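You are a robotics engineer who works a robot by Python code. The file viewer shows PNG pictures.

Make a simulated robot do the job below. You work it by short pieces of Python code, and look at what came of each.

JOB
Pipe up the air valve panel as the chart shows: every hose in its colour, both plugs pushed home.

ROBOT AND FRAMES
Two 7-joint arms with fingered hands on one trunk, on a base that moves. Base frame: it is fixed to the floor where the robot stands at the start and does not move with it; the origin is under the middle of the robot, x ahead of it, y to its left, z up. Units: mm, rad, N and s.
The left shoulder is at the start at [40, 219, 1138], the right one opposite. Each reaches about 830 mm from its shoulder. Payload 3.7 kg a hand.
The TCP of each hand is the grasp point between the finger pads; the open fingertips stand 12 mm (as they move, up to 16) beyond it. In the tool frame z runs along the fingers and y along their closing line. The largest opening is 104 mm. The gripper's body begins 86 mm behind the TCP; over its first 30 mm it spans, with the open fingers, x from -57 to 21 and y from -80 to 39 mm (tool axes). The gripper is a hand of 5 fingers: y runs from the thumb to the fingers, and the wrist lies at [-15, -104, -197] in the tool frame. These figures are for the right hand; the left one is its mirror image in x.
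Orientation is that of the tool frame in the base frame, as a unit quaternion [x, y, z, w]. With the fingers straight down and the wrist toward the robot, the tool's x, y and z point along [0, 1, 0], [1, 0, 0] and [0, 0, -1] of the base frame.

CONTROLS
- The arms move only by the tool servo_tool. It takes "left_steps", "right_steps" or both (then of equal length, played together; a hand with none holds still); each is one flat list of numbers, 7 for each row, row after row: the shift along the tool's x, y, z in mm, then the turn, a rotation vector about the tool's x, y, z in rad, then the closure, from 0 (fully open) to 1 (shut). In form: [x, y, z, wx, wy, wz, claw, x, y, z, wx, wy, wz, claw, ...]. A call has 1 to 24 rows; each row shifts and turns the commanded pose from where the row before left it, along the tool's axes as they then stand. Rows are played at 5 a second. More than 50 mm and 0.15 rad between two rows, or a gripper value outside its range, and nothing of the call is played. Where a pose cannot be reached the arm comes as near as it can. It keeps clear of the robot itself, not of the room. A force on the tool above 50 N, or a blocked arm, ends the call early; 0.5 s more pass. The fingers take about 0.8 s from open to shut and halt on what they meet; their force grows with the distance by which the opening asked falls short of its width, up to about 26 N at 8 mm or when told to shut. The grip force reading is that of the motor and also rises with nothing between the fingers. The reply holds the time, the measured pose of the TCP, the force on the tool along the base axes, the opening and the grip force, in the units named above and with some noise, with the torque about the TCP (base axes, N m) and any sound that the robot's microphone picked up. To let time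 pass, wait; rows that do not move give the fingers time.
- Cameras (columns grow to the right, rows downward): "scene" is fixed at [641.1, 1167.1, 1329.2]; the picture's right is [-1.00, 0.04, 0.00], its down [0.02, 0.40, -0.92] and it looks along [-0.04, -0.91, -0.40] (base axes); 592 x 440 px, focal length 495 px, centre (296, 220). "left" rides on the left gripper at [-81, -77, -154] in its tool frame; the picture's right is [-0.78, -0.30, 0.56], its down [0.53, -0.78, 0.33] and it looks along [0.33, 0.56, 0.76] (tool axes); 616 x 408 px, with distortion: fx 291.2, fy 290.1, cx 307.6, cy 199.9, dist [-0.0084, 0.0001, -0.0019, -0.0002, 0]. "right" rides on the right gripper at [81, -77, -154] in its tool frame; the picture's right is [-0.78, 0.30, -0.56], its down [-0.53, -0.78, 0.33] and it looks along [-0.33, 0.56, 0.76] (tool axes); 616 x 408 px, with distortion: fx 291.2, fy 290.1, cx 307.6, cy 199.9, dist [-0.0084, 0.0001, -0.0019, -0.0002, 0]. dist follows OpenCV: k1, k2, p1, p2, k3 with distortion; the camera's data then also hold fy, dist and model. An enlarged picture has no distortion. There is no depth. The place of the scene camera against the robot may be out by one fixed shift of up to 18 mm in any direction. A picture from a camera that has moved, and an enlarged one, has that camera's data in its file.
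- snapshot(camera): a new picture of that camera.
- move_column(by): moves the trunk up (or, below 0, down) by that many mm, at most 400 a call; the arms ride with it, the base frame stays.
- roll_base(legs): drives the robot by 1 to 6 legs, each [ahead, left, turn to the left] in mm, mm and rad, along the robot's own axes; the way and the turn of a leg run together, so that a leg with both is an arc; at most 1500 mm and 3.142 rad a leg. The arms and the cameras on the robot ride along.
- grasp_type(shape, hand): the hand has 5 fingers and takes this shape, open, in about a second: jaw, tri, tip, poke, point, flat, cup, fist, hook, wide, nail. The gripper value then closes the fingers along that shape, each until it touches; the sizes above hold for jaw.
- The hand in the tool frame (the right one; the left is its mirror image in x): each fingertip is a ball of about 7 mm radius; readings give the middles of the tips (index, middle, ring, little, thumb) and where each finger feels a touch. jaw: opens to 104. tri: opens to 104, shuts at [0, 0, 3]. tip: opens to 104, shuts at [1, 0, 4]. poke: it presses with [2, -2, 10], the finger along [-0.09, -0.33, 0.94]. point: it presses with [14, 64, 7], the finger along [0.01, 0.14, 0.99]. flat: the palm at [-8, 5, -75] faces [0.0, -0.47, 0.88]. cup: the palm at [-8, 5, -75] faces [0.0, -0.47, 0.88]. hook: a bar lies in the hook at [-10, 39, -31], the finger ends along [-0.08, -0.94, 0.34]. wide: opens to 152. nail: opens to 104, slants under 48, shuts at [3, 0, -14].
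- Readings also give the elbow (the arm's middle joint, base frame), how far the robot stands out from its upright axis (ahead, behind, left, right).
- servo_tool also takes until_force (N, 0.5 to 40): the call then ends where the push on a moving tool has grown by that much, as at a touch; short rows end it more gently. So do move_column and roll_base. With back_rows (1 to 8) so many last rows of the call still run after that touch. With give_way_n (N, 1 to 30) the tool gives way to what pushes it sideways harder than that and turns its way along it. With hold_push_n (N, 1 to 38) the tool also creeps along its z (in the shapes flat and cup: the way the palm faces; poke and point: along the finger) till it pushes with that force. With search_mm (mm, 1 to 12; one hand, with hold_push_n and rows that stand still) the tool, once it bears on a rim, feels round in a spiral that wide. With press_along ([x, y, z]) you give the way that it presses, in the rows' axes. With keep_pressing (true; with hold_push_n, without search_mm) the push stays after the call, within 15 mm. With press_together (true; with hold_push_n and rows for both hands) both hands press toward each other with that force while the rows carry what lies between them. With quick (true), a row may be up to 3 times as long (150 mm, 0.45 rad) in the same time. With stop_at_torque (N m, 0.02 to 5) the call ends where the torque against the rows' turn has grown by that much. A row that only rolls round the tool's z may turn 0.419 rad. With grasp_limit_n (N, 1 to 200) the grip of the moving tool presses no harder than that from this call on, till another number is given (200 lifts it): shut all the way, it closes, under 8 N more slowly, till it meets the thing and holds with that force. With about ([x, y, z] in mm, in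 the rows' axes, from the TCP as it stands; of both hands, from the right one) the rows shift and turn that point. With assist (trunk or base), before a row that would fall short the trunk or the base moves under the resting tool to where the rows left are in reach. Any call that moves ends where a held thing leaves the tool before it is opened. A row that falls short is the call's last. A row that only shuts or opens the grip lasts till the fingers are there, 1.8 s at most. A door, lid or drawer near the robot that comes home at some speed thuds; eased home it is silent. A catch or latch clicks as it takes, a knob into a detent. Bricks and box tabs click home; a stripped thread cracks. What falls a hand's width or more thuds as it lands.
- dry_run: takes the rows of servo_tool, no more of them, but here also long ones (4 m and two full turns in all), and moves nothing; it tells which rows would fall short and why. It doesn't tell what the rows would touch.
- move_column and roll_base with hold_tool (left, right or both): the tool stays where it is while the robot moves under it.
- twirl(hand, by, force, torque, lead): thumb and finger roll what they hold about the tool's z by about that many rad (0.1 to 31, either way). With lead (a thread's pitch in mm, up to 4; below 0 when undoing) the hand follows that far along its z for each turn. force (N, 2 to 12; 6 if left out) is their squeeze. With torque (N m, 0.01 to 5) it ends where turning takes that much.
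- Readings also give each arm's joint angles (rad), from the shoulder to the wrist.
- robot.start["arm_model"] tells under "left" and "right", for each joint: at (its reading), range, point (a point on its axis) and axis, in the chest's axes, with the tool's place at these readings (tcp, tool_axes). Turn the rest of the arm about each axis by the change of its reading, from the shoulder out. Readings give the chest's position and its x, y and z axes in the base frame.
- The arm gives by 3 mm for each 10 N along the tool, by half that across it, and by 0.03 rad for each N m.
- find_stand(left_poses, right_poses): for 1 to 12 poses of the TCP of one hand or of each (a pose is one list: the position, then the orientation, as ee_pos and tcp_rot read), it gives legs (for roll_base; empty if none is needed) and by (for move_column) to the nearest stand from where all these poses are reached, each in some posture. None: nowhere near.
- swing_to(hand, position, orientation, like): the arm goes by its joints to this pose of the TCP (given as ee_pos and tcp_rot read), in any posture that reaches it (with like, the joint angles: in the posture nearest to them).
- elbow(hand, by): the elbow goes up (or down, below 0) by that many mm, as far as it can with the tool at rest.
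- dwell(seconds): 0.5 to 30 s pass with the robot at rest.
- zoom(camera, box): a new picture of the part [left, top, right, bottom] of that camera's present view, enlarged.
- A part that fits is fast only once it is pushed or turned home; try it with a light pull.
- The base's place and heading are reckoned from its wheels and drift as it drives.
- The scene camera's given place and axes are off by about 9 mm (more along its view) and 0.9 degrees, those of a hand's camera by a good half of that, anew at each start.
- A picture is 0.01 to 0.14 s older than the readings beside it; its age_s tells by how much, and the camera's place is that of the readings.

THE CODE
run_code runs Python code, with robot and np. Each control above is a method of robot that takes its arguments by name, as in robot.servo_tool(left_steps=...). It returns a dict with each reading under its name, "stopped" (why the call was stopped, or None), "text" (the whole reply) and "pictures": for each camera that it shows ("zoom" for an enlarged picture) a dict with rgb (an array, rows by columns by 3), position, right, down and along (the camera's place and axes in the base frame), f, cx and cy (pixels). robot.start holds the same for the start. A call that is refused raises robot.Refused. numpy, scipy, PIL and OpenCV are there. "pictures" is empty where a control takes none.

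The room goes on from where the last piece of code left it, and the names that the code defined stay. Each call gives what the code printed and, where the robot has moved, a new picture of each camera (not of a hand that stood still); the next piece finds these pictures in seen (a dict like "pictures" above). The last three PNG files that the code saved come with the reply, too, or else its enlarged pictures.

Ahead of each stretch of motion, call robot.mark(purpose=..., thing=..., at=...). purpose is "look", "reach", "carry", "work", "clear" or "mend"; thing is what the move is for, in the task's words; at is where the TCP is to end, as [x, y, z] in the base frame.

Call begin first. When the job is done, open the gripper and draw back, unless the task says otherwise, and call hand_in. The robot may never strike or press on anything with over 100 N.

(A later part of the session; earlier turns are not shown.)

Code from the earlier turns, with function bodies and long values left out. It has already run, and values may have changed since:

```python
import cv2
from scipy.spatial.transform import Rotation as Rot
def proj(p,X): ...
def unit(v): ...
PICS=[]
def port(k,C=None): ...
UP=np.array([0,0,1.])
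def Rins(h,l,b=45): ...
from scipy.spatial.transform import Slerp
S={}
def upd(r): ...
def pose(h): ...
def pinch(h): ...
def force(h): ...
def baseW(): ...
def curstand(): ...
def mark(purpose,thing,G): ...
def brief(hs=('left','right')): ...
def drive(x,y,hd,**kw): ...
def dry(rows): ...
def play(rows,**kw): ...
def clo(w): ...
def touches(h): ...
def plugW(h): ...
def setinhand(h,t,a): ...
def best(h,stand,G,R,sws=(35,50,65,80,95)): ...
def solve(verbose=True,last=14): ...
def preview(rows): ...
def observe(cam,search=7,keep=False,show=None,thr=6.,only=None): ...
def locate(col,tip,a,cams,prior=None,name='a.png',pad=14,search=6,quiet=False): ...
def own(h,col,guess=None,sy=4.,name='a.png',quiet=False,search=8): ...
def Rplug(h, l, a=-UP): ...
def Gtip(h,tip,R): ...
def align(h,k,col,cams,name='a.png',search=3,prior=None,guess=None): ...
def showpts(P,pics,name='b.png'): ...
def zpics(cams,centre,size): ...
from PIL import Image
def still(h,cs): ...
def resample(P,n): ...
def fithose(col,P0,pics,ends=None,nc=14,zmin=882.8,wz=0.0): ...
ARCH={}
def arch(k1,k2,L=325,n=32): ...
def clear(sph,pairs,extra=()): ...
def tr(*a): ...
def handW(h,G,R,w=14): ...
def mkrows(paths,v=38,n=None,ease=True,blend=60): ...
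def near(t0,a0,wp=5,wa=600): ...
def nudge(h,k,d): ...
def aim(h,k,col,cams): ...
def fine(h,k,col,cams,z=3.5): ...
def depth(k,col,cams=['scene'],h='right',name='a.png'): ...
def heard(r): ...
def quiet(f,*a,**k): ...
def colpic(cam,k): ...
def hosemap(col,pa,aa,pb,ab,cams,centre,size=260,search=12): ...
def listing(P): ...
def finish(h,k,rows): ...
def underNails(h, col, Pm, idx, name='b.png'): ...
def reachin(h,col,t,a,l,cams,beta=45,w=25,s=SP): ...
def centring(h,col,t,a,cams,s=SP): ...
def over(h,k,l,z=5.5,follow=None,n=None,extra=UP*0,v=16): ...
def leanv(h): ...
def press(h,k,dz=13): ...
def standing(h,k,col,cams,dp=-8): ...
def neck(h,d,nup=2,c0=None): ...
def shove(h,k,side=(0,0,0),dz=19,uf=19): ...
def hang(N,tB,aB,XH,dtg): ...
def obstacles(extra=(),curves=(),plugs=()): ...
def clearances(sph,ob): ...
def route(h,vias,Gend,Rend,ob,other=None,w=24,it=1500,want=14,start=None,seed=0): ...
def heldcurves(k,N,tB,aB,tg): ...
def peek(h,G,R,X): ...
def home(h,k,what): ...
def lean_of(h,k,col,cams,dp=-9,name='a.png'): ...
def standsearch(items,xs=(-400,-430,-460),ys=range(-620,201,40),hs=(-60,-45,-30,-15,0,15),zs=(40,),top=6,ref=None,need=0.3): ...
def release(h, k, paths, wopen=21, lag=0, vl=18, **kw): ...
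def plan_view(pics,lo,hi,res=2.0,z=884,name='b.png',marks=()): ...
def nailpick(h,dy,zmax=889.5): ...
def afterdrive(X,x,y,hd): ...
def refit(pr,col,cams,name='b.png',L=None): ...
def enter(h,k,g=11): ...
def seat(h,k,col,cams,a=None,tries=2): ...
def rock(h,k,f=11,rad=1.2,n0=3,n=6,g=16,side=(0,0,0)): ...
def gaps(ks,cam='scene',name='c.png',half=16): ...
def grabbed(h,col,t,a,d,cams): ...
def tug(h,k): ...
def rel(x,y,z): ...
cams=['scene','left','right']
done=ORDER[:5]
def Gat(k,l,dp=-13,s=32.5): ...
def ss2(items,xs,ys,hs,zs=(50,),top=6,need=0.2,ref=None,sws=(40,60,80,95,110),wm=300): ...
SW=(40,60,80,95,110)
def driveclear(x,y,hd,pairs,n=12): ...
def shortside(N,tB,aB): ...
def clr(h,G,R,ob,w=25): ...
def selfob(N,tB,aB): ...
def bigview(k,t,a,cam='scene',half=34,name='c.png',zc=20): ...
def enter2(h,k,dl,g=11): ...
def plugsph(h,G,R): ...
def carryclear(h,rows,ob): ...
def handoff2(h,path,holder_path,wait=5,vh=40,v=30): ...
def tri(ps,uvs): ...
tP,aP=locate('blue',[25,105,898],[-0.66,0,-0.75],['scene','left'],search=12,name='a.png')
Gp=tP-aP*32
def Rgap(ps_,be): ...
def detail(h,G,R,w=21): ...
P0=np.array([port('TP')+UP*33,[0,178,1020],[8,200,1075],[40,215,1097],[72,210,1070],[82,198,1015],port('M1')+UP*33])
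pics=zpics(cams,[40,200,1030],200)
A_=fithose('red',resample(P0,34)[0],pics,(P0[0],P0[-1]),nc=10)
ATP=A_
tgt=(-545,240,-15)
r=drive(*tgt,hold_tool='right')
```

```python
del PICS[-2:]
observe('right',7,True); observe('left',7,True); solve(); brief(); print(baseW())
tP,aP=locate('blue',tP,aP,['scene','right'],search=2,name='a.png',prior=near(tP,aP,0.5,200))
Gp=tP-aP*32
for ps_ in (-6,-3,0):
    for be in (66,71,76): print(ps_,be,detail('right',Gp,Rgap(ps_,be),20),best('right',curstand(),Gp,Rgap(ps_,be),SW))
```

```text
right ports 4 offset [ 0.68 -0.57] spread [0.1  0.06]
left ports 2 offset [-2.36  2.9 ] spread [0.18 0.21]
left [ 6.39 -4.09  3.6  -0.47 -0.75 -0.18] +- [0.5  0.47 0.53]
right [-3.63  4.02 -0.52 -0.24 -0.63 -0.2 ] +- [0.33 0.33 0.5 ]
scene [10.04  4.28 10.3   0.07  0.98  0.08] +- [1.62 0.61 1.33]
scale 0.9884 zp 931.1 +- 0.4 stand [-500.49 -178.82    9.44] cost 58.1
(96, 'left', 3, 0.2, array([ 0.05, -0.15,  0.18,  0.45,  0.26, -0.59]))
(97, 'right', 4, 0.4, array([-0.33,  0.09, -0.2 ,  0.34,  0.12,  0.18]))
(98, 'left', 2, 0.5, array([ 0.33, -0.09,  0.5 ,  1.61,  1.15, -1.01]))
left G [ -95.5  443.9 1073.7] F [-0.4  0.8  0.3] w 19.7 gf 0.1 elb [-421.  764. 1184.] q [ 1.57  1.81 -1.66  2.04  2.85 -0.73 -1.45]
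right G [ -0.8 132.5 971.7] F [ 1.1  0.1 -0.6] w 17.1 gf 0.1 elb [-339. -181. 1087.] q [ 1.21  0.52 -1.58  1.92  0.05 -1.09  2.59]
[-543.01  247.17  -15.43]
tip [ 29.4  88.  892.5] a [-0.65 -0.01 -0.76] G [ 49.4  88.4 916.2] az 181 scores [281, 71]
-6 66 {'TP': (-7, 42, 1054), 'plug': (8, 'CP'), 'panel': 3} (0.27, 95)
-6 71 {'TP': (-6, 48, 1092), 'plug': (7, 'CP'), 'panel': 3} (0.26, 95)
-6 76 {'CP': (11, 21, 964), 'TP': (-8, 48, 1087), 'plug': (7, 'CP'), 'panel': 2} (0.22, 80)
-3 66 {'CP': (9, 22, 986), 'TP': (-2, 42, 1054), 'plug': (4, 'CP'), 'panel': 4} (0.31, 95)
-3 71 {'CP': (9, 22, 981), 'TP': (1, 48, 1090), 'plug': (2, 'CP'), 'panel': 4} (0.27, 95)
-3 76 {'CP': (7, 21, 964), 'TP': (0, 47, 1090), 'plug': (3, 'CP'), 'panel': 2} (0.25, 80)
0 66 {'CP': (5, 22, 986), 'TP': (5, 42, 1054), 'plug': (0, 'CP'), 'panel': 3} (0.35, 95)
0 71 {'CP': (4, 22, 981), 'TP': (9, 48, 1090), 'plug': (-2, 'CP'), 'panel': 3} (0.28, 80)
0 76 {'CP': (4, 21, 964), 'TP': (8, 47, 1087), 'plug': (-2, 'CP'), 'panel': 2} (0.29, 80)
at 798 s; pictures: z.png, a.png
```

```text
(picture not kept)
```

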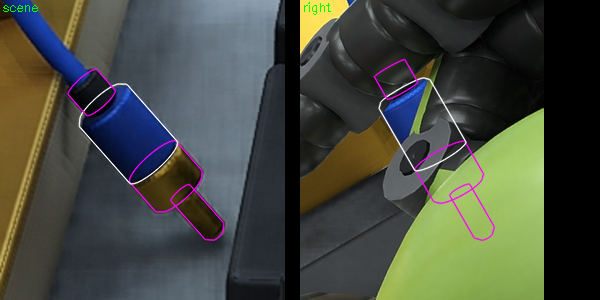

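```python
Rg=Rgap(-5,66); Gp=tP-aP*32+[0,2,0]; Gw=Gp-Rg[:,2]*28
Rm=Slerp([0,1],Rot.from_matrix([pose('right')[1],Rg]))(0.6).as_matrix()
rows=mkrows({'right':[([10,108,965],Rm,clo(21)),(Gw,Rg,clo(22))]},v=26)
print(len(rows['right']),dry(rows)); dd=[detail('right',G,R,20) for G,R in preview(rows)['right']]; [print(x) for x in dd]
```

```text
16 every row is in reach
{'plug': (20, 'TP'), 'panel': 31}
{'plug': (21, 'CP'), 'panel': 33}
{'plug': (21, 'CP'), 'panel': 32}
{'plug': (22, 'CP'), 'panel': 32}
{'plug': (23, 'CP'), 'panel': 31}
{'plug': (22, 'CP'), 'panel': 31}
{'plug': (22, 'CP'), 'panel': 30}
{'plug': (21, 'CP'), 'panel': 29}
{'plug': (20, 'CP'), 'panel': 27}
{'plug': (18, 'CP'), 'panel': 25}
{'plug': (16, 'CP'), 'panel': 22}
{'plug': (13, 'CP'), 'panel': 18}
{'plug': (12, 'CP'), 'panel': 15}
{'plug': (10, 'CP'), 'panel': 14}
{'TP': (11, 47, 1095), 'plug': (10, 'CP'), 'panel': 15}
{'TP': (10, 47, 1095), 'plug': (10, 'CP'), 'panel': 16}
at 798 s; pictures: scene
```

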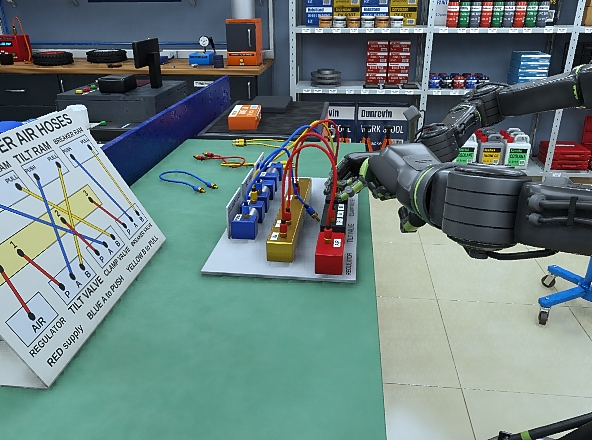

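```python
mark('mend','blue plug that slipped into the gap',Gp); r=play(rows); print(r['stopped']); brief(['right']); print(touches('right'))
ds=observe('right',6,False)
t,a=locate('blue',tP,aP,['scene','right'],search=3,name='b.png',prior=near(tP,aP,0.1,200))
t2,a2,de,c2=own('right','blue',(t,a),search=0,sy=50)
Image.fromarray(zpics(['scene'],Gp+UP*25,110)[0]['rgb']).save('c.png')
```

```text
None
right joints allow a turn about the tool's z of: [0.873, -4.538]
right G [ 37.4  91.9 940.6] F [0.5 0.6 0. ] w 18.4 gf 0.1 elb [-252.  -15. 1123.] q [ 1.35 -0.07 -1.49  1.13  0.58 -1.88  2.55]
['right_fingertips: [[-0.4, 17.8, 3.6], [-8.3, -2.3, -46.7], [-24.9, -7.0, -54.8], [-35.6, -9.9, -62.2], [0.1, -19.0, 3.0]]']
right ports 6 offset [-0.87  0.19] spread [0.22 0.19]
tip [ 29.7  85.7 892.1] a [-0.64 -0.06 -0.77] G [ 49.5  87.4 916. ] az 185 scores [249, 190]
right offset lateral 25.3 y 3.2 along 13.6 a [-0.63 -0.07 -0.77] score 270
at 802 s; pictures: scene, right, b.png, a.png, c.png
```

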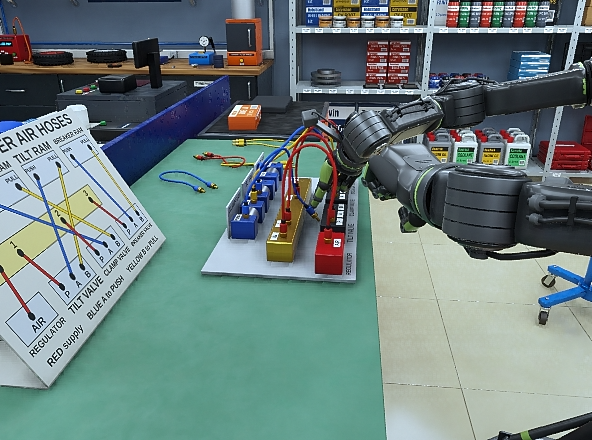

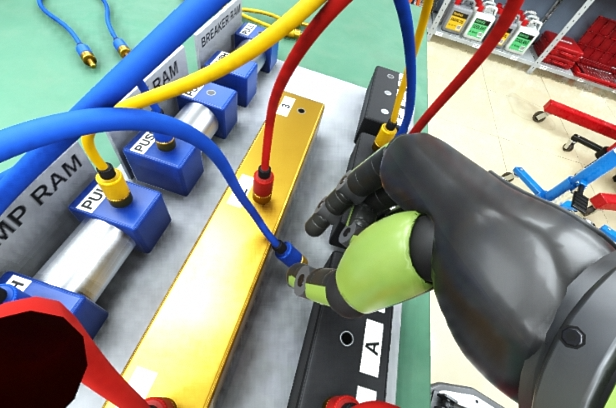

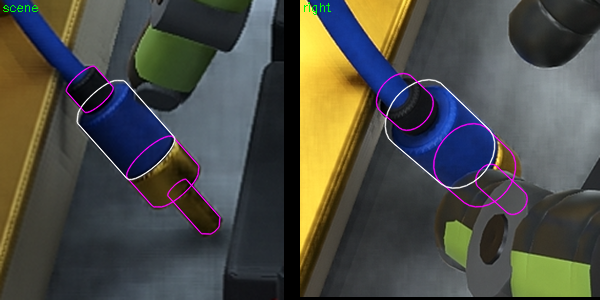

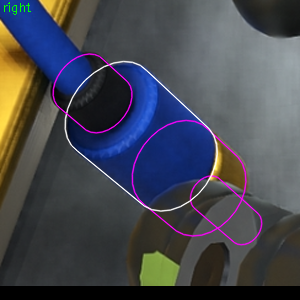

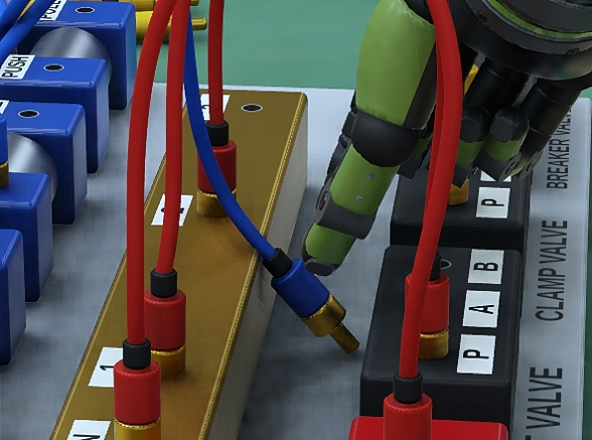

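```python
R=pose('right')[1]; e=unit(np.cross(R[:,1],a)); Gp=t-a*32+e*0.8+[-0.6,1.0,0]; print(Gp,detail('right',Gp,R,20))
r=play(mkrows({'right':[(Gp,R,clo(22))]},n=4,ease=False),until_force=3); print(r['stopped']); brief(['right']); print(touches('right'))
t,a,d=centring('right','blue',t,a,['scene','right'],s=32)
Image.fromarray(zpics(['scene'],Gp+UP*10,70)[0]['rgb']).save('c.png')
```

```text
[ 50.13  88.46 916.22] {'CP': (12, 22, 986), 'TP': (-6, 42, 1054), 'plug': (6, 'CP'), 'panel': 3}
None
right joints allow a turn about the tool's z of: [0.873, -4.014]
right G [ 50.3  86.8 916.4] F [-0.7 -0.  -0.1] w 18.4 gf 0.1 elb [-255.   -4. 1109.] q [ 1.32 -0.1  -1.51  1.02  0.55 -1.8   2.53]
['right_fingertips: [[-0.4, 17.8, 3.6], [-8.3, -2.3, -46.7], [-24.9, -7.0, -54.8], [-35.6, -9.9, -62.2], [0.1, -19.0, 3.0]]']
tip [ 29.6  84.6 891. ] a [-0.6  -0.1  -0.79] G [ 48.4  87.8 915.5] az 190 scores [88, 246]
stereo offsets lateral -1.0 y -1.0 along 0.8
right offset lateral 1.5 y 1.0 along 5.8 a [-0.64 -0.08 -0.76] score 237
['right_fingertips: [[-0.4, 17.8, 3.6], [-8.3, -2.3, -46.7], [-24.9, -7.0, -54.8], [-35.6, -9.9, -62.2], [0.1, -19.0, 3.0]]']
d [ 0.3 -0.1 -1. ]
at 804 s; pictures: scene, right, b.png, a.png, c.png
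```

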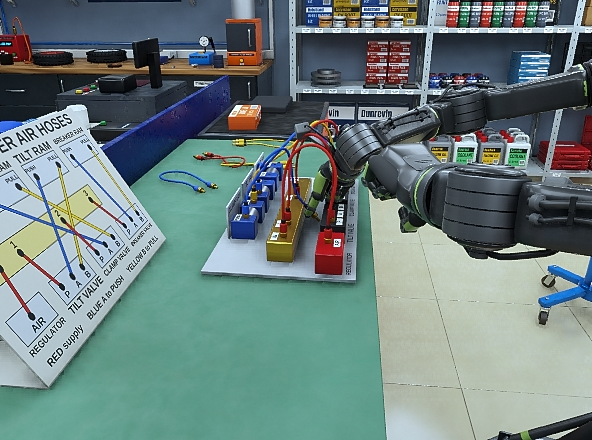

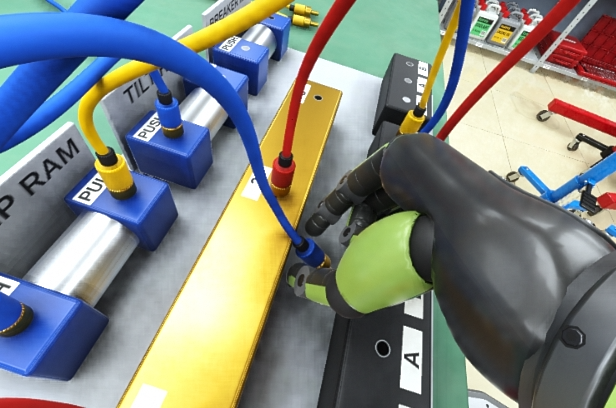

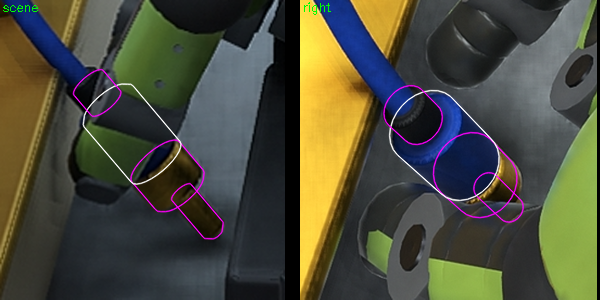

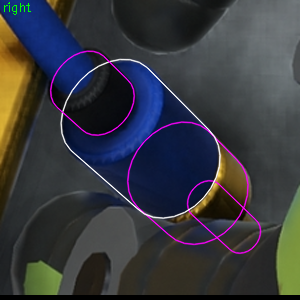

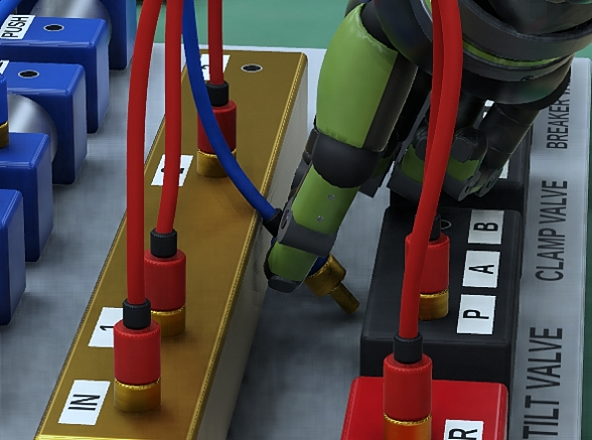

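```python
ok=grabbed('right','blue',t,a,np.array([0.3,0,-0.3]),['scene','right']); print(ok)
Image.fromarray(zpics(['scene'],Gp+UP*5,60)[0]['rgb']).save('c.png')
```

```text
right joints allow a turn about the tool's z of: [0.698, -4.014]
right G [ 50.9  88.1 917. ] F [-0.   0.3  0.1] w 11.8 gf 10.0 elb [-255.   -7. 1111.] q [ 1.32 -0.1  -1.51  1.02  0.55 -1.8   2.53]
['right_fingertips: [[0.7, 11.2, 3.2], [-8.0, -2.6, -57.1], [-25.6, -6.0, -63.6], [-36.3, -7.3, -68.8], [0.1, -13.5, 3.3]]', 'right_touch: [[0.0, 6.6, 2.1], -, -, -, [-0.3, -7.8, 1.6]]']
tip [ 30.1  84.7 891.3] a [-0.6  -0.09 -0.8 ] G [ 48.7  87.6 915.9] az 189 scores [115, 173]
right in hand: tip [-29.9   2.9  17.7] a [-0.89  0.08  0.46] beta 62.5 s 33.2 axis off [-0.5  0.3 -1. ]
True
at 805 s; pictures: scene, right, b.png, c.png
```

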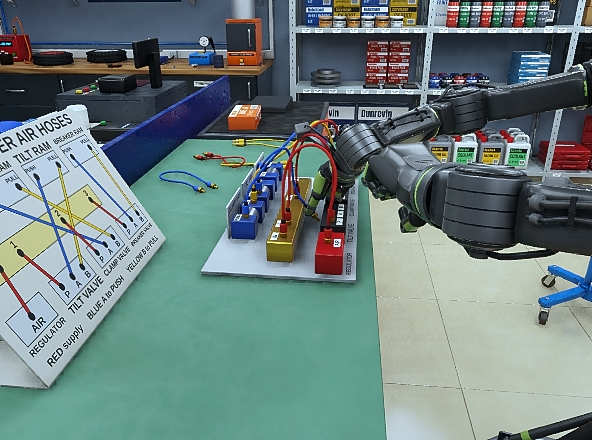

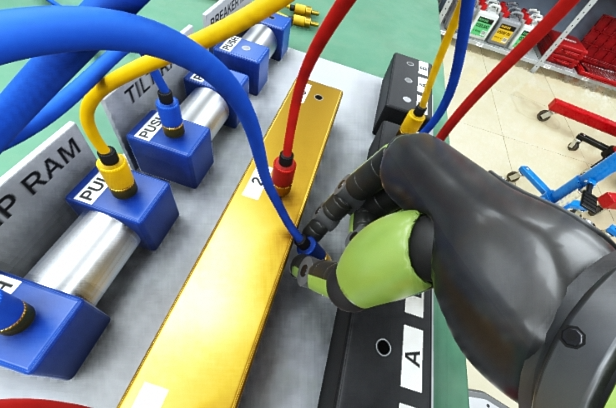

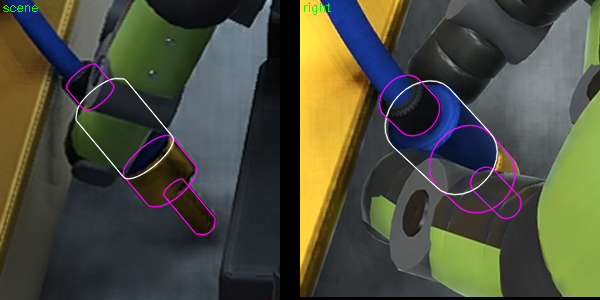

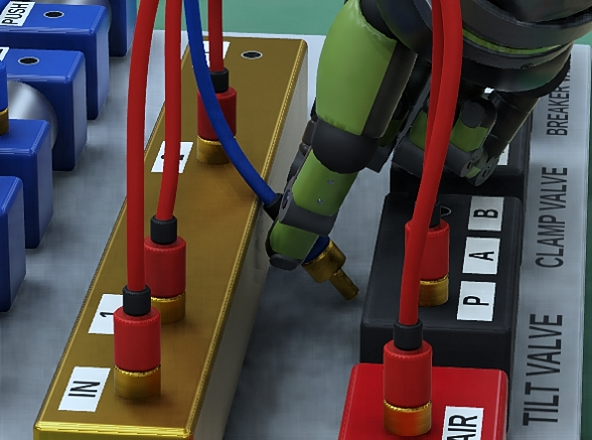

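```python
k='TA'; Rr=Rplug('right',213); Gr=Gtip('right',port(k)+UP*5.5,Rr); R0=pose('right')[1]; sl=Slerp([0,1],Rot.from_matrix([R0,Rr]))
path=[([41,92,946],sl(0.2).as_matrix(),1),([22,110,973],sl(0.62).as_matrix(),1),(Gr,Rr,1)]
rows=mkrows({'right':path},v=26); print(len(rows['right']),dry(rows),carryclear('right',rows['right'],obstacles()))
dd=[detail('right',G,R,14) for G,R in preview(rows)['right']]; [print(x) for x in dd]
print([round(float(clearances(plugsph('right',G,R),obstacles())[2])) for G,R in preview(rows)['right']])
```

```text
13 every row is in reach ('hand', array([0, 8, 4]), 'plug', array([28, 23, -1]), [0, 9, 9, 8, 8, 10, 13, 17, 22, 25, 22, 19, 18])
{'CP': (11, 22, 992), 'TP': (0, 42, 1054), 'plug': (6, 'CP'), 'panel': 4}
{'CP': (10, 22, 997), 'TP': (8, 47, 1094), 'plug': (4, 'CP'), 'panel': 8}
{'CP': (10, 6, 1013), 'plug': (6, 'CP'), 'panel': 16}
{'CP': (8, 6, 1024), 'plug': (6, 'CP'), 'panel': 21}
{'CP': (8, 6, 1024), 'plug': (8, 'CP'), 'panel': 23}
{'CP': (10, 6, 1030), 'plug': (10, 'CP'), 'panel': 27}
{'plug': (13, 'CP'), 'panel': 31}
{'plug': (17, 'CP'), 'panel': 33}
{'plug': (21, 'CP'), 'panel': 34}
{'plug': (23, 'TP'), 'panel': 33}
{'plug': (19, 'TP'), 'panel': 30}
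{'plug': (16, 'TP'), 'panel': 27}
{'plug': (15, 'TP'), 'panel': 26}
[9, 7, 4, 2, -1, 0, 4, 6, 7, 7, 6, 5, 5]
at 805 s; pictures: scene
```

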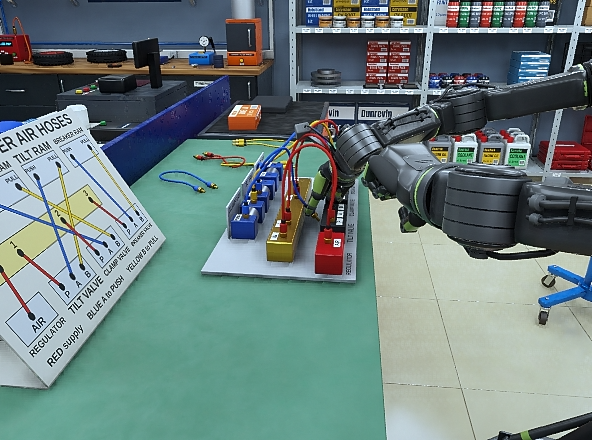

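```python
path=[([46,95,948],sl(0.18).as_matrix(),1),([31,112,979],sl(0.6).as_matrix(),1),(Gr,Rr,1)]
rows=mkrows({'right':path},v=26); print(dry(rows),carryclear('right',rows['right'],obstacles()))
print([round(float(clearances(plugsph('right',G,R),obstacles())[2])) for G,R in preview(rows)['right']])
mark('carry','second plug of blue hose to TA',Gr); r=play(rows); print(r['stopped']); brief(['right']); print(touches('right'))
g=plugW('right'); t,a=align('right',k,'blue',cams,search=4,guess=g,prior=near(*g,wp=0.2,wa=60)); setinhand('right',t,a)
```

```text
every row is in reach ('hand', array([0, 8, 3]), 'plug', array([28, 23,  5]), [0, 9, 12, 12, 11, 10, 12, 15, 20, 23, 21, 19, 18])
[8, 9, 8, 7, 6, 8, 10, 11, 11, 9, 7, 5, 5]
None
right joints allow a turn about the tool's z of: [1.745, -4.014]
right G [  0.5 136.4 968.5] F [ 1.  -0.2 -0.1] w 12.7 gf 10.3 elb [-338. -134. 1026.] q [ 0.98  0.36 -1.36  1.89 -0.06 -1.4   2.66]
['right_fingertips: [[0.7, 11.2, 3.2], [-7.9, -1.6, -58.4], [-24.6, -5.4, -65.7], [-36.9, -5.0, -69.3], [0.7, -12.5, 1.8]]', 'right_touch: [[1.3, 7.3, 2.8], -, -, -, [0.7, -7.3, 3.5]]']
right ports 7 offset [-0.73  0.67] spread [0.1  0.32]
['left ring 8.3 [ 1.8 -4. ]'] tip-port [-5.91 -1.73  4.77] a [-0.19 -0.03 -0.98] scores [159, 172, 195]
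right in hand: tip [-32.1   1.8  12.4] a [-0.95 -0.    0.3 ] beta 72.5 s 33.3 axis off [-0.4  1.8 -1.1]
at 810 s; pictures: scene, right, z.png, a.png
```

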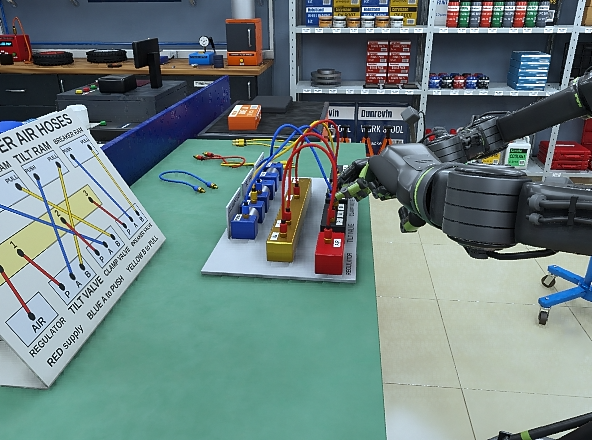

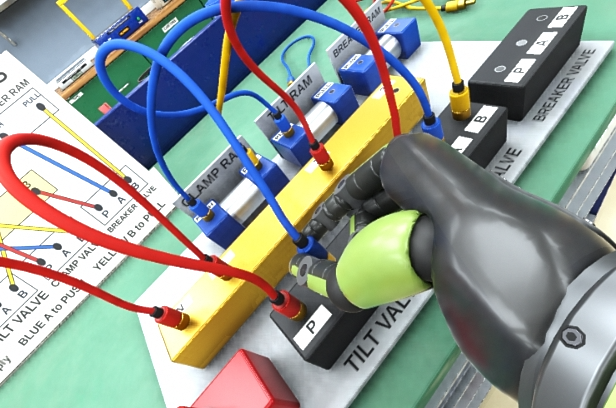

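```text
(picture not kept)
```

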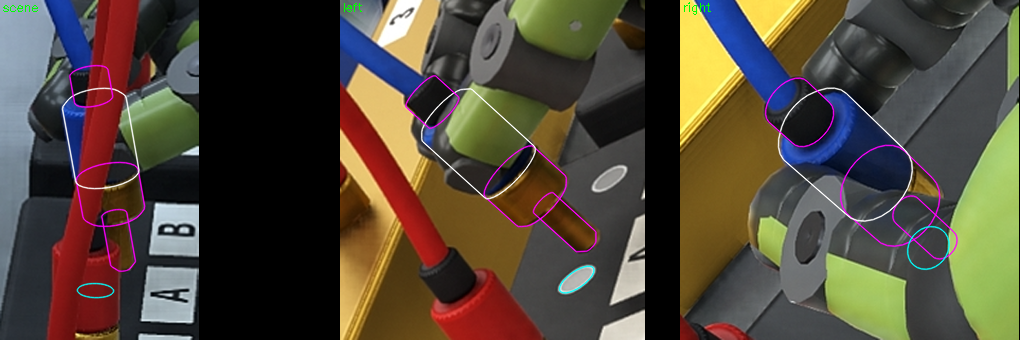

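```python
R=pose('right')[1]; d=port(k)-a*2.2-t; rows=np.zeros((6,7)); rows[0,:3]=R.T@(d*[.6,.6,.3]); rows[1,:3]=R.T@(d*[.4,.4,.7]); rows[3:,:3]=R.T@(a*6.2/3); rows[:,6]=1
mark('work','push blue plug into TA',port(k)+UP*19.5); r=play({'right':rows},until_force=3); print(r['stopped']); brief(['right']); print(touches('right'),(plugW('right')[0]-port(k)).round(1))
g=plugW('right'); t,a=align('right',k,'blue',cams,search=0,guess=g,prior=near(*g,wp=0.5,wa=60))
```

```text
stopped in row 6 (right hand): the force on the tool changed by as much as was asked; the commanded pose now lies on the row's line, as far along as the tool got
STOPPED: stopped in row 6 (right hand): the force on the tool changed by as much as was asked; the commanded pose now lies on the row's line, as far along as the tool got
right joints allow a turn about the tool's z of: [1.745, -4.014] | stopped in row 6 (right hand): the force on the tool changed by as much as was asked; the commanded pose now lies on the row's line, as far along as the tool got
right G [  6.7 136.5 962.2] F [-0.   0.1  2. ] w 12.7 gf 9.8 elb [-345. -127. 1013.] q [ 0.94  0.34 -1.32  1.86 -0.09 -1.37  2.62]
['right_fingertips: [[0.7, 11.2, 3.2], [-7.9, -1.6, -58.4], [-24.6, -5.4, -65.7], [-36.9, -5.0, -69.3], [0.7, -12.5, 1.8]]', 'right_touch: [[0.9, 6.9, 3.3], -, -, -, [0.9, -6.5, 2.9]]'] [ 0.4 -1.6 -1.5]
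left ports 1 offset [-2.85  4.41] spread [0. 0.]
right ports 6 offset [-0.3  -1.36] spread [0.29 0.48]
[] tip-port [-5.41  0.15  0.5 ] a [-0.33 -0.04 -0.94] scores [176, 145, 191]
at 812 s; pictures: scene, right, z.png, a.png
```

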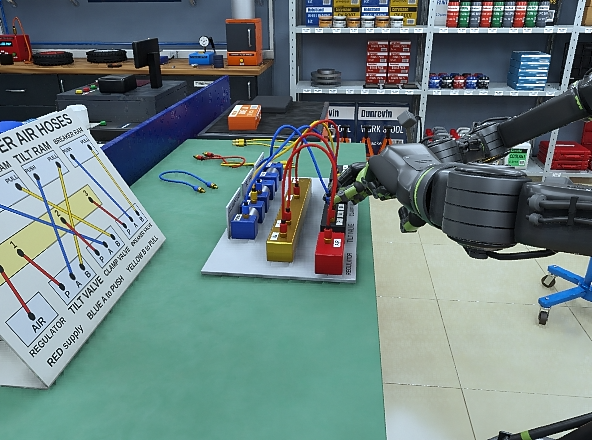

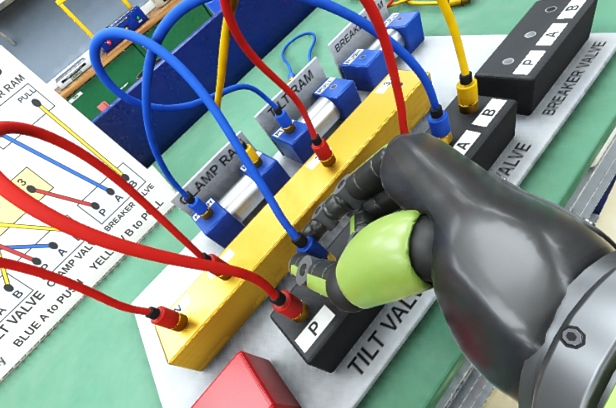

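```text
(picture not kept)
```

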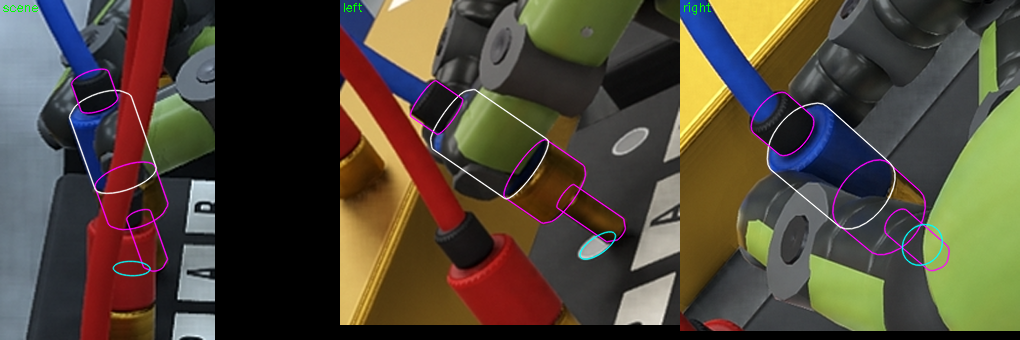

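```python
G0=pinch('right'); R0=pose('right')[1]; s_=(t-G0)@a; print(s_)
R1=Rins('right',213,49); a1=unit([0.04,0,-1]); sl=Slerp([0,1],Rot.from_matrix([R0,R1])); path=[]
for u in (0.33,0.66,1):
    au=unit(a*(1-u)+a1*u); path.append((G0+(a-au)*s_-UP*0.6*u,sl(u).as_matrix(),1))
print([p[0].round(1) for p in path],detail('right',path[-1][0],R1,14))
rows=mkrows({'right':path},n=6,ease=False); r=play(rows); print(r['stopped']); brief(['right']); print(touches('right'))
g=(t,a1); t,a=align('right',k,'blue',cams,search=2,guess=g,prior=near(*g,wp=0.5,wa=40)); setinhand('right',t,a)
```

```text
32.91347945759554
[array([  2.8, 136.1, 963.1]), array([ -1.2, 135.6, 963.5]), array([ -5.4, 135.1, 963.4])] {'plug': (17, 'TP'), 'panel': 26}
None
right joints allow a turn about the tool's z of: [1.396, -6.283]
right G [ -6.  138.3 961.8] F [ 0.4 -1.   0.6] w 12.7 gf 9.8 elb [-326. -127. 1036.] q [ 1.03  0.32 -1.32  1.88  0.1  -1.52  2.39]
['right_fingertips: [[0.7, 11.2, 3.2], [-7.9, -1.6, -58.4], [-24.6, -5.4, -65.7], [-36.9, -5.0, -69.3], [0.7, -12.5, 1.8]]', 'right_touch: [[1.0, 7.5, 3.0], -, -, -, [0.4, -6.3, 3.4]]']
right ports 8 offset [-1.38  1.78] spread [0.17 0.49]
['left ring 8.1 [ 2.5 -4.1]'] tip-port [15.32 -7.68  3.14] a [ 0.43 -0.24 -0.87] scores [56, 68, 90]
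right in hand: tip [-12.9  20.8  30.6] a [-0.5   0.44  0.74] beta 34.1 s 35.8 axis off [5.2 5.2 0.5]
at 814 s; pictures: scene, right, z.png, a.png
```

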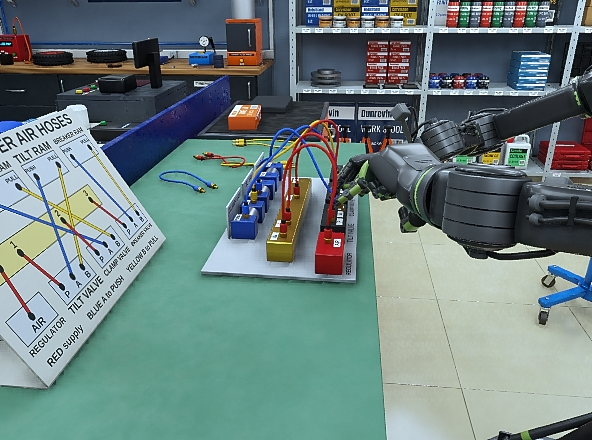

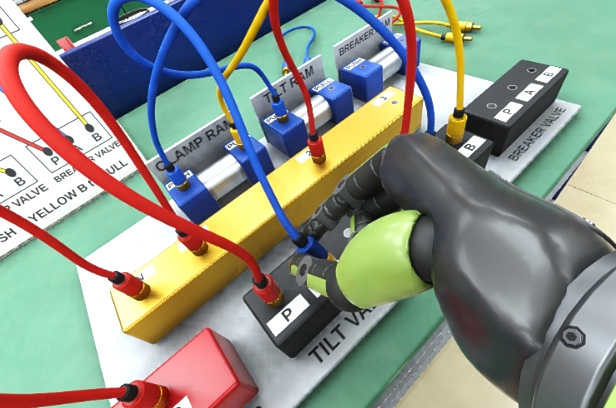

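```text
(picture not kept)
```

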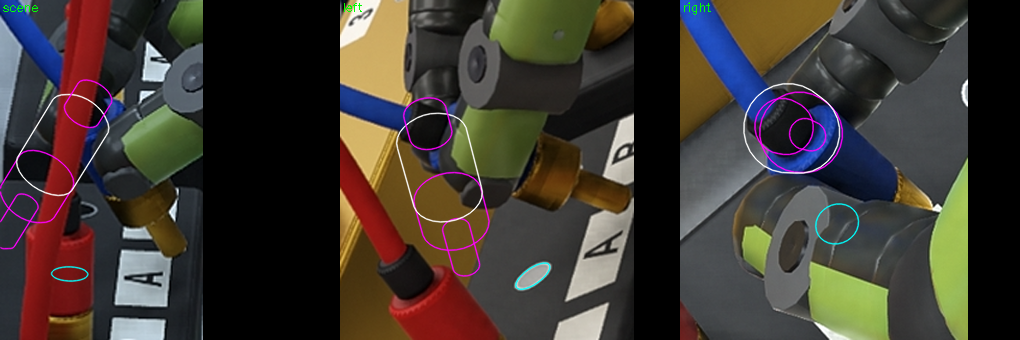

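```python
G0=pinch('right'); a=unit([-0.53,-0.17,-0.83]); t=G0+a*33
t,a=align('right',k,'blue',cams,search=4,guess=(t,a),prior=near(t,a,0.3,30)); setinhand('right',t,a)
pv=plan_view(zpics(['right'],[10,140,931],130),(-50,70),(70,215),res=4,z=930.6,name='b.png',marks=[[port(x) for x in ('TA','TB','TP')]])
```

```text
right ports 8 offset [-1.38  1.78] spread [0.17 0.49]
['left ring 8.0 [ 2.5 -4.2]'] tip-port [-22.91  -6.28   3.58] a [-0.49 -0.2  -0.85] scores [210, 229, 173]
right in hand: tip [-33.2  -1.1   6.7] a [-0.98 -0.09  0.17] beta 80.3 s 33.2 axis off [-0.6  2.  -2.3]
Traceback (most recent call last):
  File "code304", line 3, in <module>
    pv=plan_view(zpics(['right'],[10,140,931],130),(-50,70),(70,215),res=4,z=930.6,name='b.png',marks=[[port(x) for x in ('TA','TB','TP')]])
  File "code214", line 6, in plan_view
    for x in range(int(np.ceil(lo[0]/50))*50,int(hi[0]),50): i=int((hi[0]-x)*res); out[i,::4]=255; cv2.putText(out,str(x),(2,i-2),0,.4,(255,255,255),1)
                                                                                   ~~~^^^^^^^
IndexError: index 480 is out of bounds for axis 0 with size 480
at 814 s; pictures: z.png, a.png
```

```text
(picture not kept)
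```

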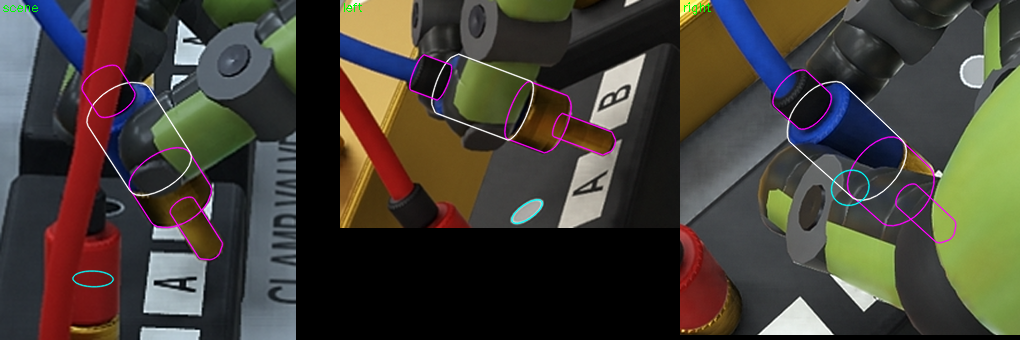

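```python
pa=plan_view(zpics(['right'],[10,140,931],130),(-45,70),(70,215),res=4,z=930.6,name=None,marks=[[port(x) for x in ('TA','TB','TP')]])
pb=plan_view(zpics(['left'],[10,140,931],130),(-45,70),(70,215),res=4,z=930.6,name=None,marks=[[port(x) for x in ('TA','TB','TP')]])
Image.fromarray(np.hstack([pa,pb])).save('b.png')
```

```text
at 814 s; pictures: b.png
```

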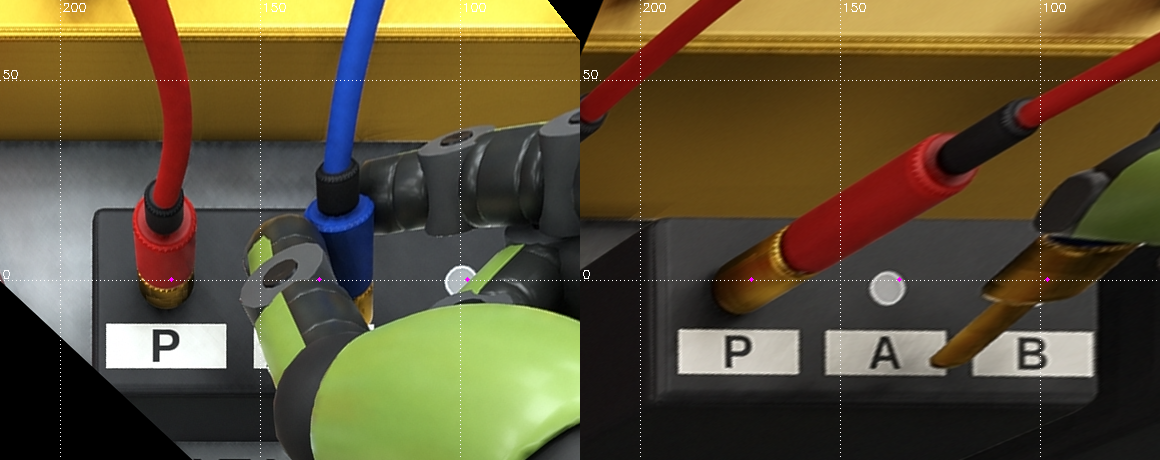

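```python
R=pose('right')[1]; yy=128
path=[([20,133,966],R,1),([42,yy+3,964],R,1),([42,yy+3,953],R,1)]
rows=mkrows({'right':path},v=18,blend=5); pull=[([30,yy+2,955.5],R,1),([18.5,yy,957],R,1)]
print(len(rows['right']),dry(rows),[detail('right',np.array(p[0],float),R,14) for p in path+pull])
print([round(float(clearances(plugsph('right',G,R_),obstacles())[2]),1) for G,R_ in preview(rows)['right']])
```

```text
6 every row is in reach [{'plug': (13, 'TP'), 'panel': 29}, {'plug': (13, 'CP'), 'panel': 29}, {'plug': (8, 'CP'), 'panel': 19}, {'plug': (15, 'CP'), 'panel': 19}, {'plug': (19, 'TP'), 'panel': 20}]
[3.0, 4.8, 6.2, 5.7, 5.1, 5.1]
at 814 s; pictures: scene
```

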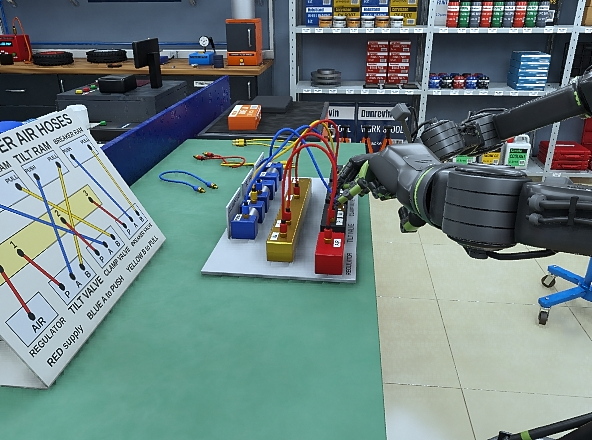

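```python
mark('mend','square the blue plug in the fingers',[18.5,yy,957])
r=play(rows); print(r['stopped'],pinch('right').round(1),force('right').round(1))
r=play(mkrows({'right':pull},n=5,ease=False),until_force=4); print(r['stopped']); brief(['right']); print(touches('right'))
G0=pinch('right'); a=unit([0.0,-0.03,-1]); t=G0+a*33
t,a=align('right',k,'blue',cams,search=4,guess=(t,a),prior=near(t,a,0.3,15)); setinhand('right',t,a)
```

```text
None [ 42.  129.2 955.9] [-0.   0.3  0.3]
None
right joints allow a turn about the tool's z of: [1.745, -6.283]
right G [ 18.9 125.9 954.9] F [ 1.6 -1.2 -0.3] w 9.3 gf 10.7 elb [-326. -123. 1034.] q [ 1.05  0.32 -1.32  1.78  0.12 -1.43  2.38]
['right_fingertips: [[0.4, 9.8, 3.1], [-7.9, -1.6, -58.4], [-25.1, -4.6, -65.3], [-36.9, -5.0, -69.3], [0.3, -9.2, 2.2]]', 'right_touch: [[0.9, 6.4, 3.5], -, -, -, [0.1, -7.6, 2.4]]']
right ports 6 offset [-0.67  0.73] spread [0.05 0.36]
['left ring 7.5 [ 2.4 -3.7]'] tip-port [24.23 -7.41 -8.74] a [ 0.12  0.1  -0.99] scores [266, 74, 91]
right in hand: tip [-21.    1.5  29. ] a [-0.64 -0.02  0.77] beta 39.9 s 33.0 axis off [0.2 2.1 0.2]
at 820 s; pictures: scene, right, z.png, a.png
```

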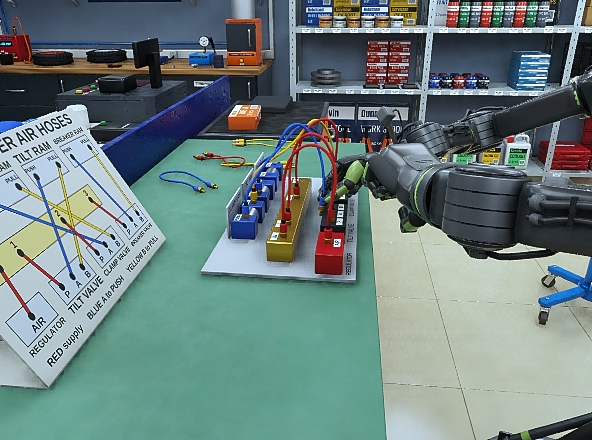

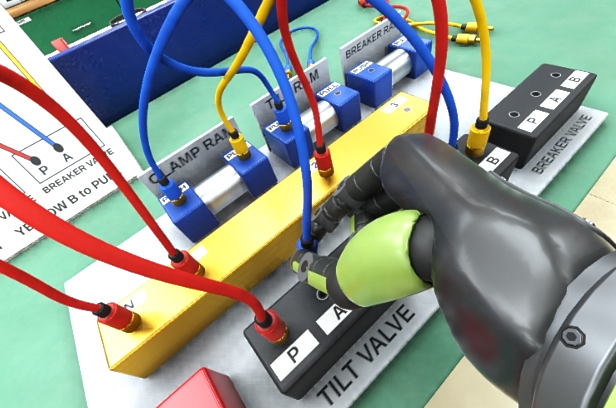

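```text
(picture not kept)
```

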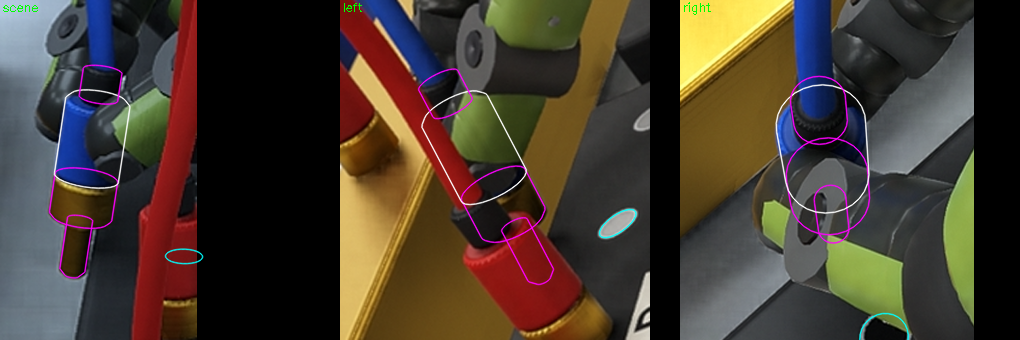

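```python
Rr=Rplug('right',215,unit([0.05,0.035,-1])); Gr=Gtip('right',port(k)+UP*4.5+[1,0.5,0],Rr); G0=pinch('right')
rows=mkrows({'right':[(G0+[3,1,16],Rr,1),(Gr,Rr,1)]},n=6,blend=4); print(dry(rows),[(plugsph('right',G,R_)[0,:3]-[0,0,932.6]).round().tolist() for G,R_ in preview(rows)['right']])
mark('carry','second plug of blue hose to TA',Gr); r=play(rows,grasp_limit_n=14); print(r['stopped']); brief(['right']); print(touches('right'))
g=plugW('right'); t,a=align('right',k,'blue',cams,search=3,guess=g,prior=near(*g,wp=0.3,wa=40)); setinhand('right',t,a)
```

```text
every row is in reach [[24.0, 127.0, -6.0], [24.0, 127.0, -1.0], [25.0, 127.0, 5.0], [16.0, 130.0, 7.0], [5.0, 134.0, 5.0], [1.0, 136.0, 5.0]]
None
right joints allow a turn about the tool's z of: [1.396, -6.283]
right G [ -2.5 136.6 970.2] F [ 0.1  0.  -0.3] w 8.9 gf 14.1 elb [-313. -125. 1056.] q [ 1.1   0.31 -1.32  1.85  0.22 -1.54  2.29]
['right_fingertips: [[0.4, 9.0, 2.9], [-7.9, -1.6, -58.4], [-26.5, -3.4, -65.3], [-36.9, -5.0, -69.3], [0.4, -10.3, 2.7]]', 'right_touch: [[0.4, 6.6, 2.7], -, -, -, [1.4, -6.8, 2.3]]']
right ports 6 offset [-0.46 -1.63] spread [0.48 0.29]
['left ring 8.2 [ 2.6 -3.7]'] tip-port [-2.33  5.43  5.98] a [-0.01  0.07 -1.  ] scores [110, 270, 104]
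right in hand: tip [-20.9  -3.8  29.2] a [-0.66 -0.09  0.75] beta 41.5 s 33.3 axis off [ 1.1 -1.   0.9]
at 822 s; pictures: scene, right, z.png, a.png
```

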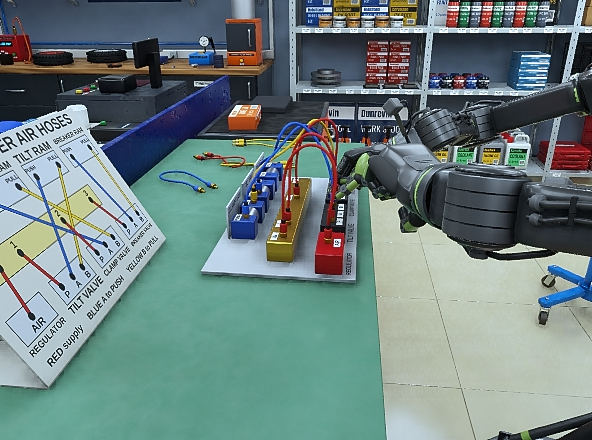

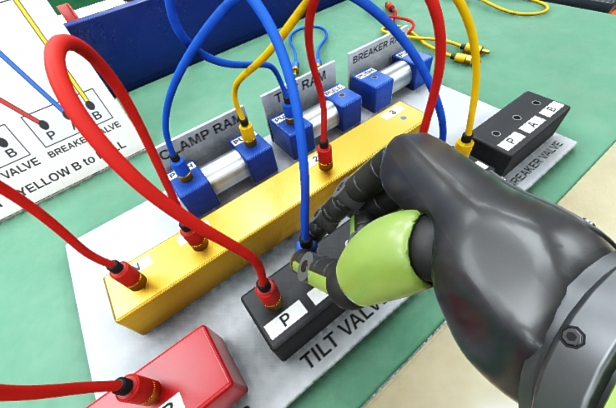

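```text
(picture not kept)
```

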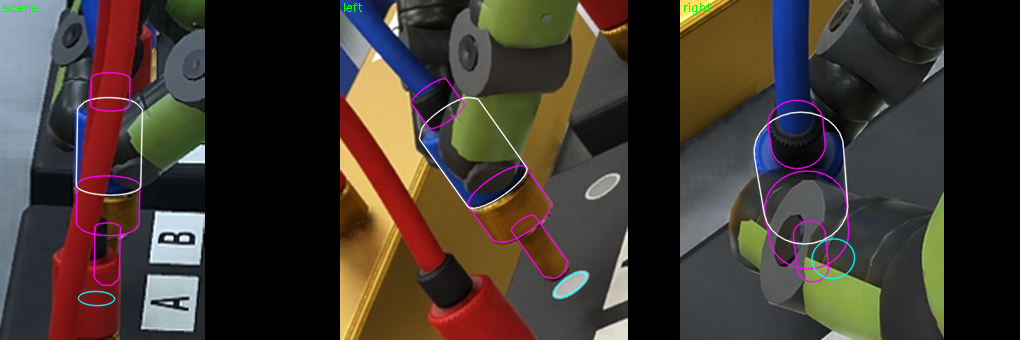

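```python
ims=[]
for c in cams:
    X=port(k)+UP*24; p=zpics([c],X,45)[0]; u=proj(p,X); s=p['f']/np.linalg.norm(X-p['position'])*36; M=np.array([[240/s,0,240-u[0]*240/s],[0,240/s,240-u[1]*240/s]])
    im=cv2.warpAffine(p['rgb'],M,(480,480),flags=cv2.INTER_CUBIC); ims.append((255*(im/255.)**0.7).astype(np.uint8))
Image.fromarray(np.hstack(ims)).save('b.png')
r=upd(robot.snapshot(camera='right')); print(touches('right'),S['right_grip_width'])
for c3 in (['left','right'],['left','scene']):
    tt,aa=align('right',k,'blue',c3,search=2,guess=(t,a),prior=near(t,a,0.05,40),name='a.png' if 'right' in c3 else 'c.png')
```

```text
[] 8.9
right ports 6 offset [-0.46 -1.63] spread [0.48 0.29]
['left ring 7.6 [ 2.6 -3.7]'] tip-port [-3.32  7.14  6.34] a [-0.03  0.11 -0.99] scores [257, 109]
['left ring 7.9 [ 2.6 -3.7]'] tip-port [-2.81  6.19  5.6 ] a [-0.05  0.14 -0.99] scores [271, 126]
at 822 s; pictures: z.png, a.png, c.png
```

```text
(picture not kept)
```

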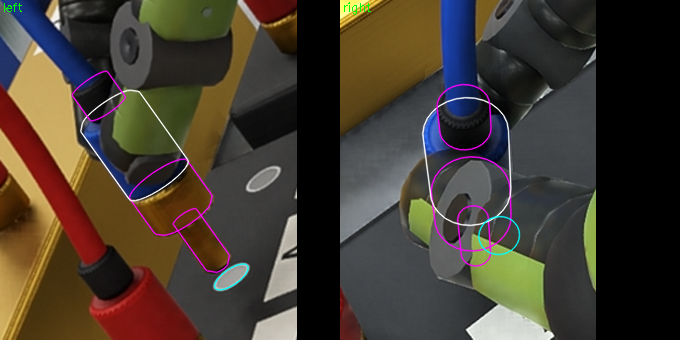

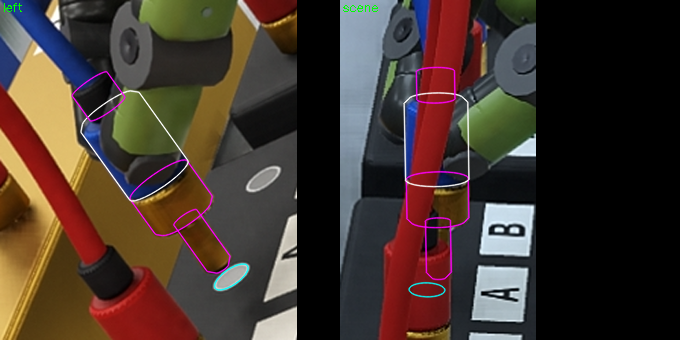

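View b.png

```text
The path b.png is not an absolute path, it should start with `/`. Maybe you meant /b.png?
```

```python
Image.fromarray(np.hstack(ims)).save('b.png')
```

```text
at 822 s; pictures: b.png
```

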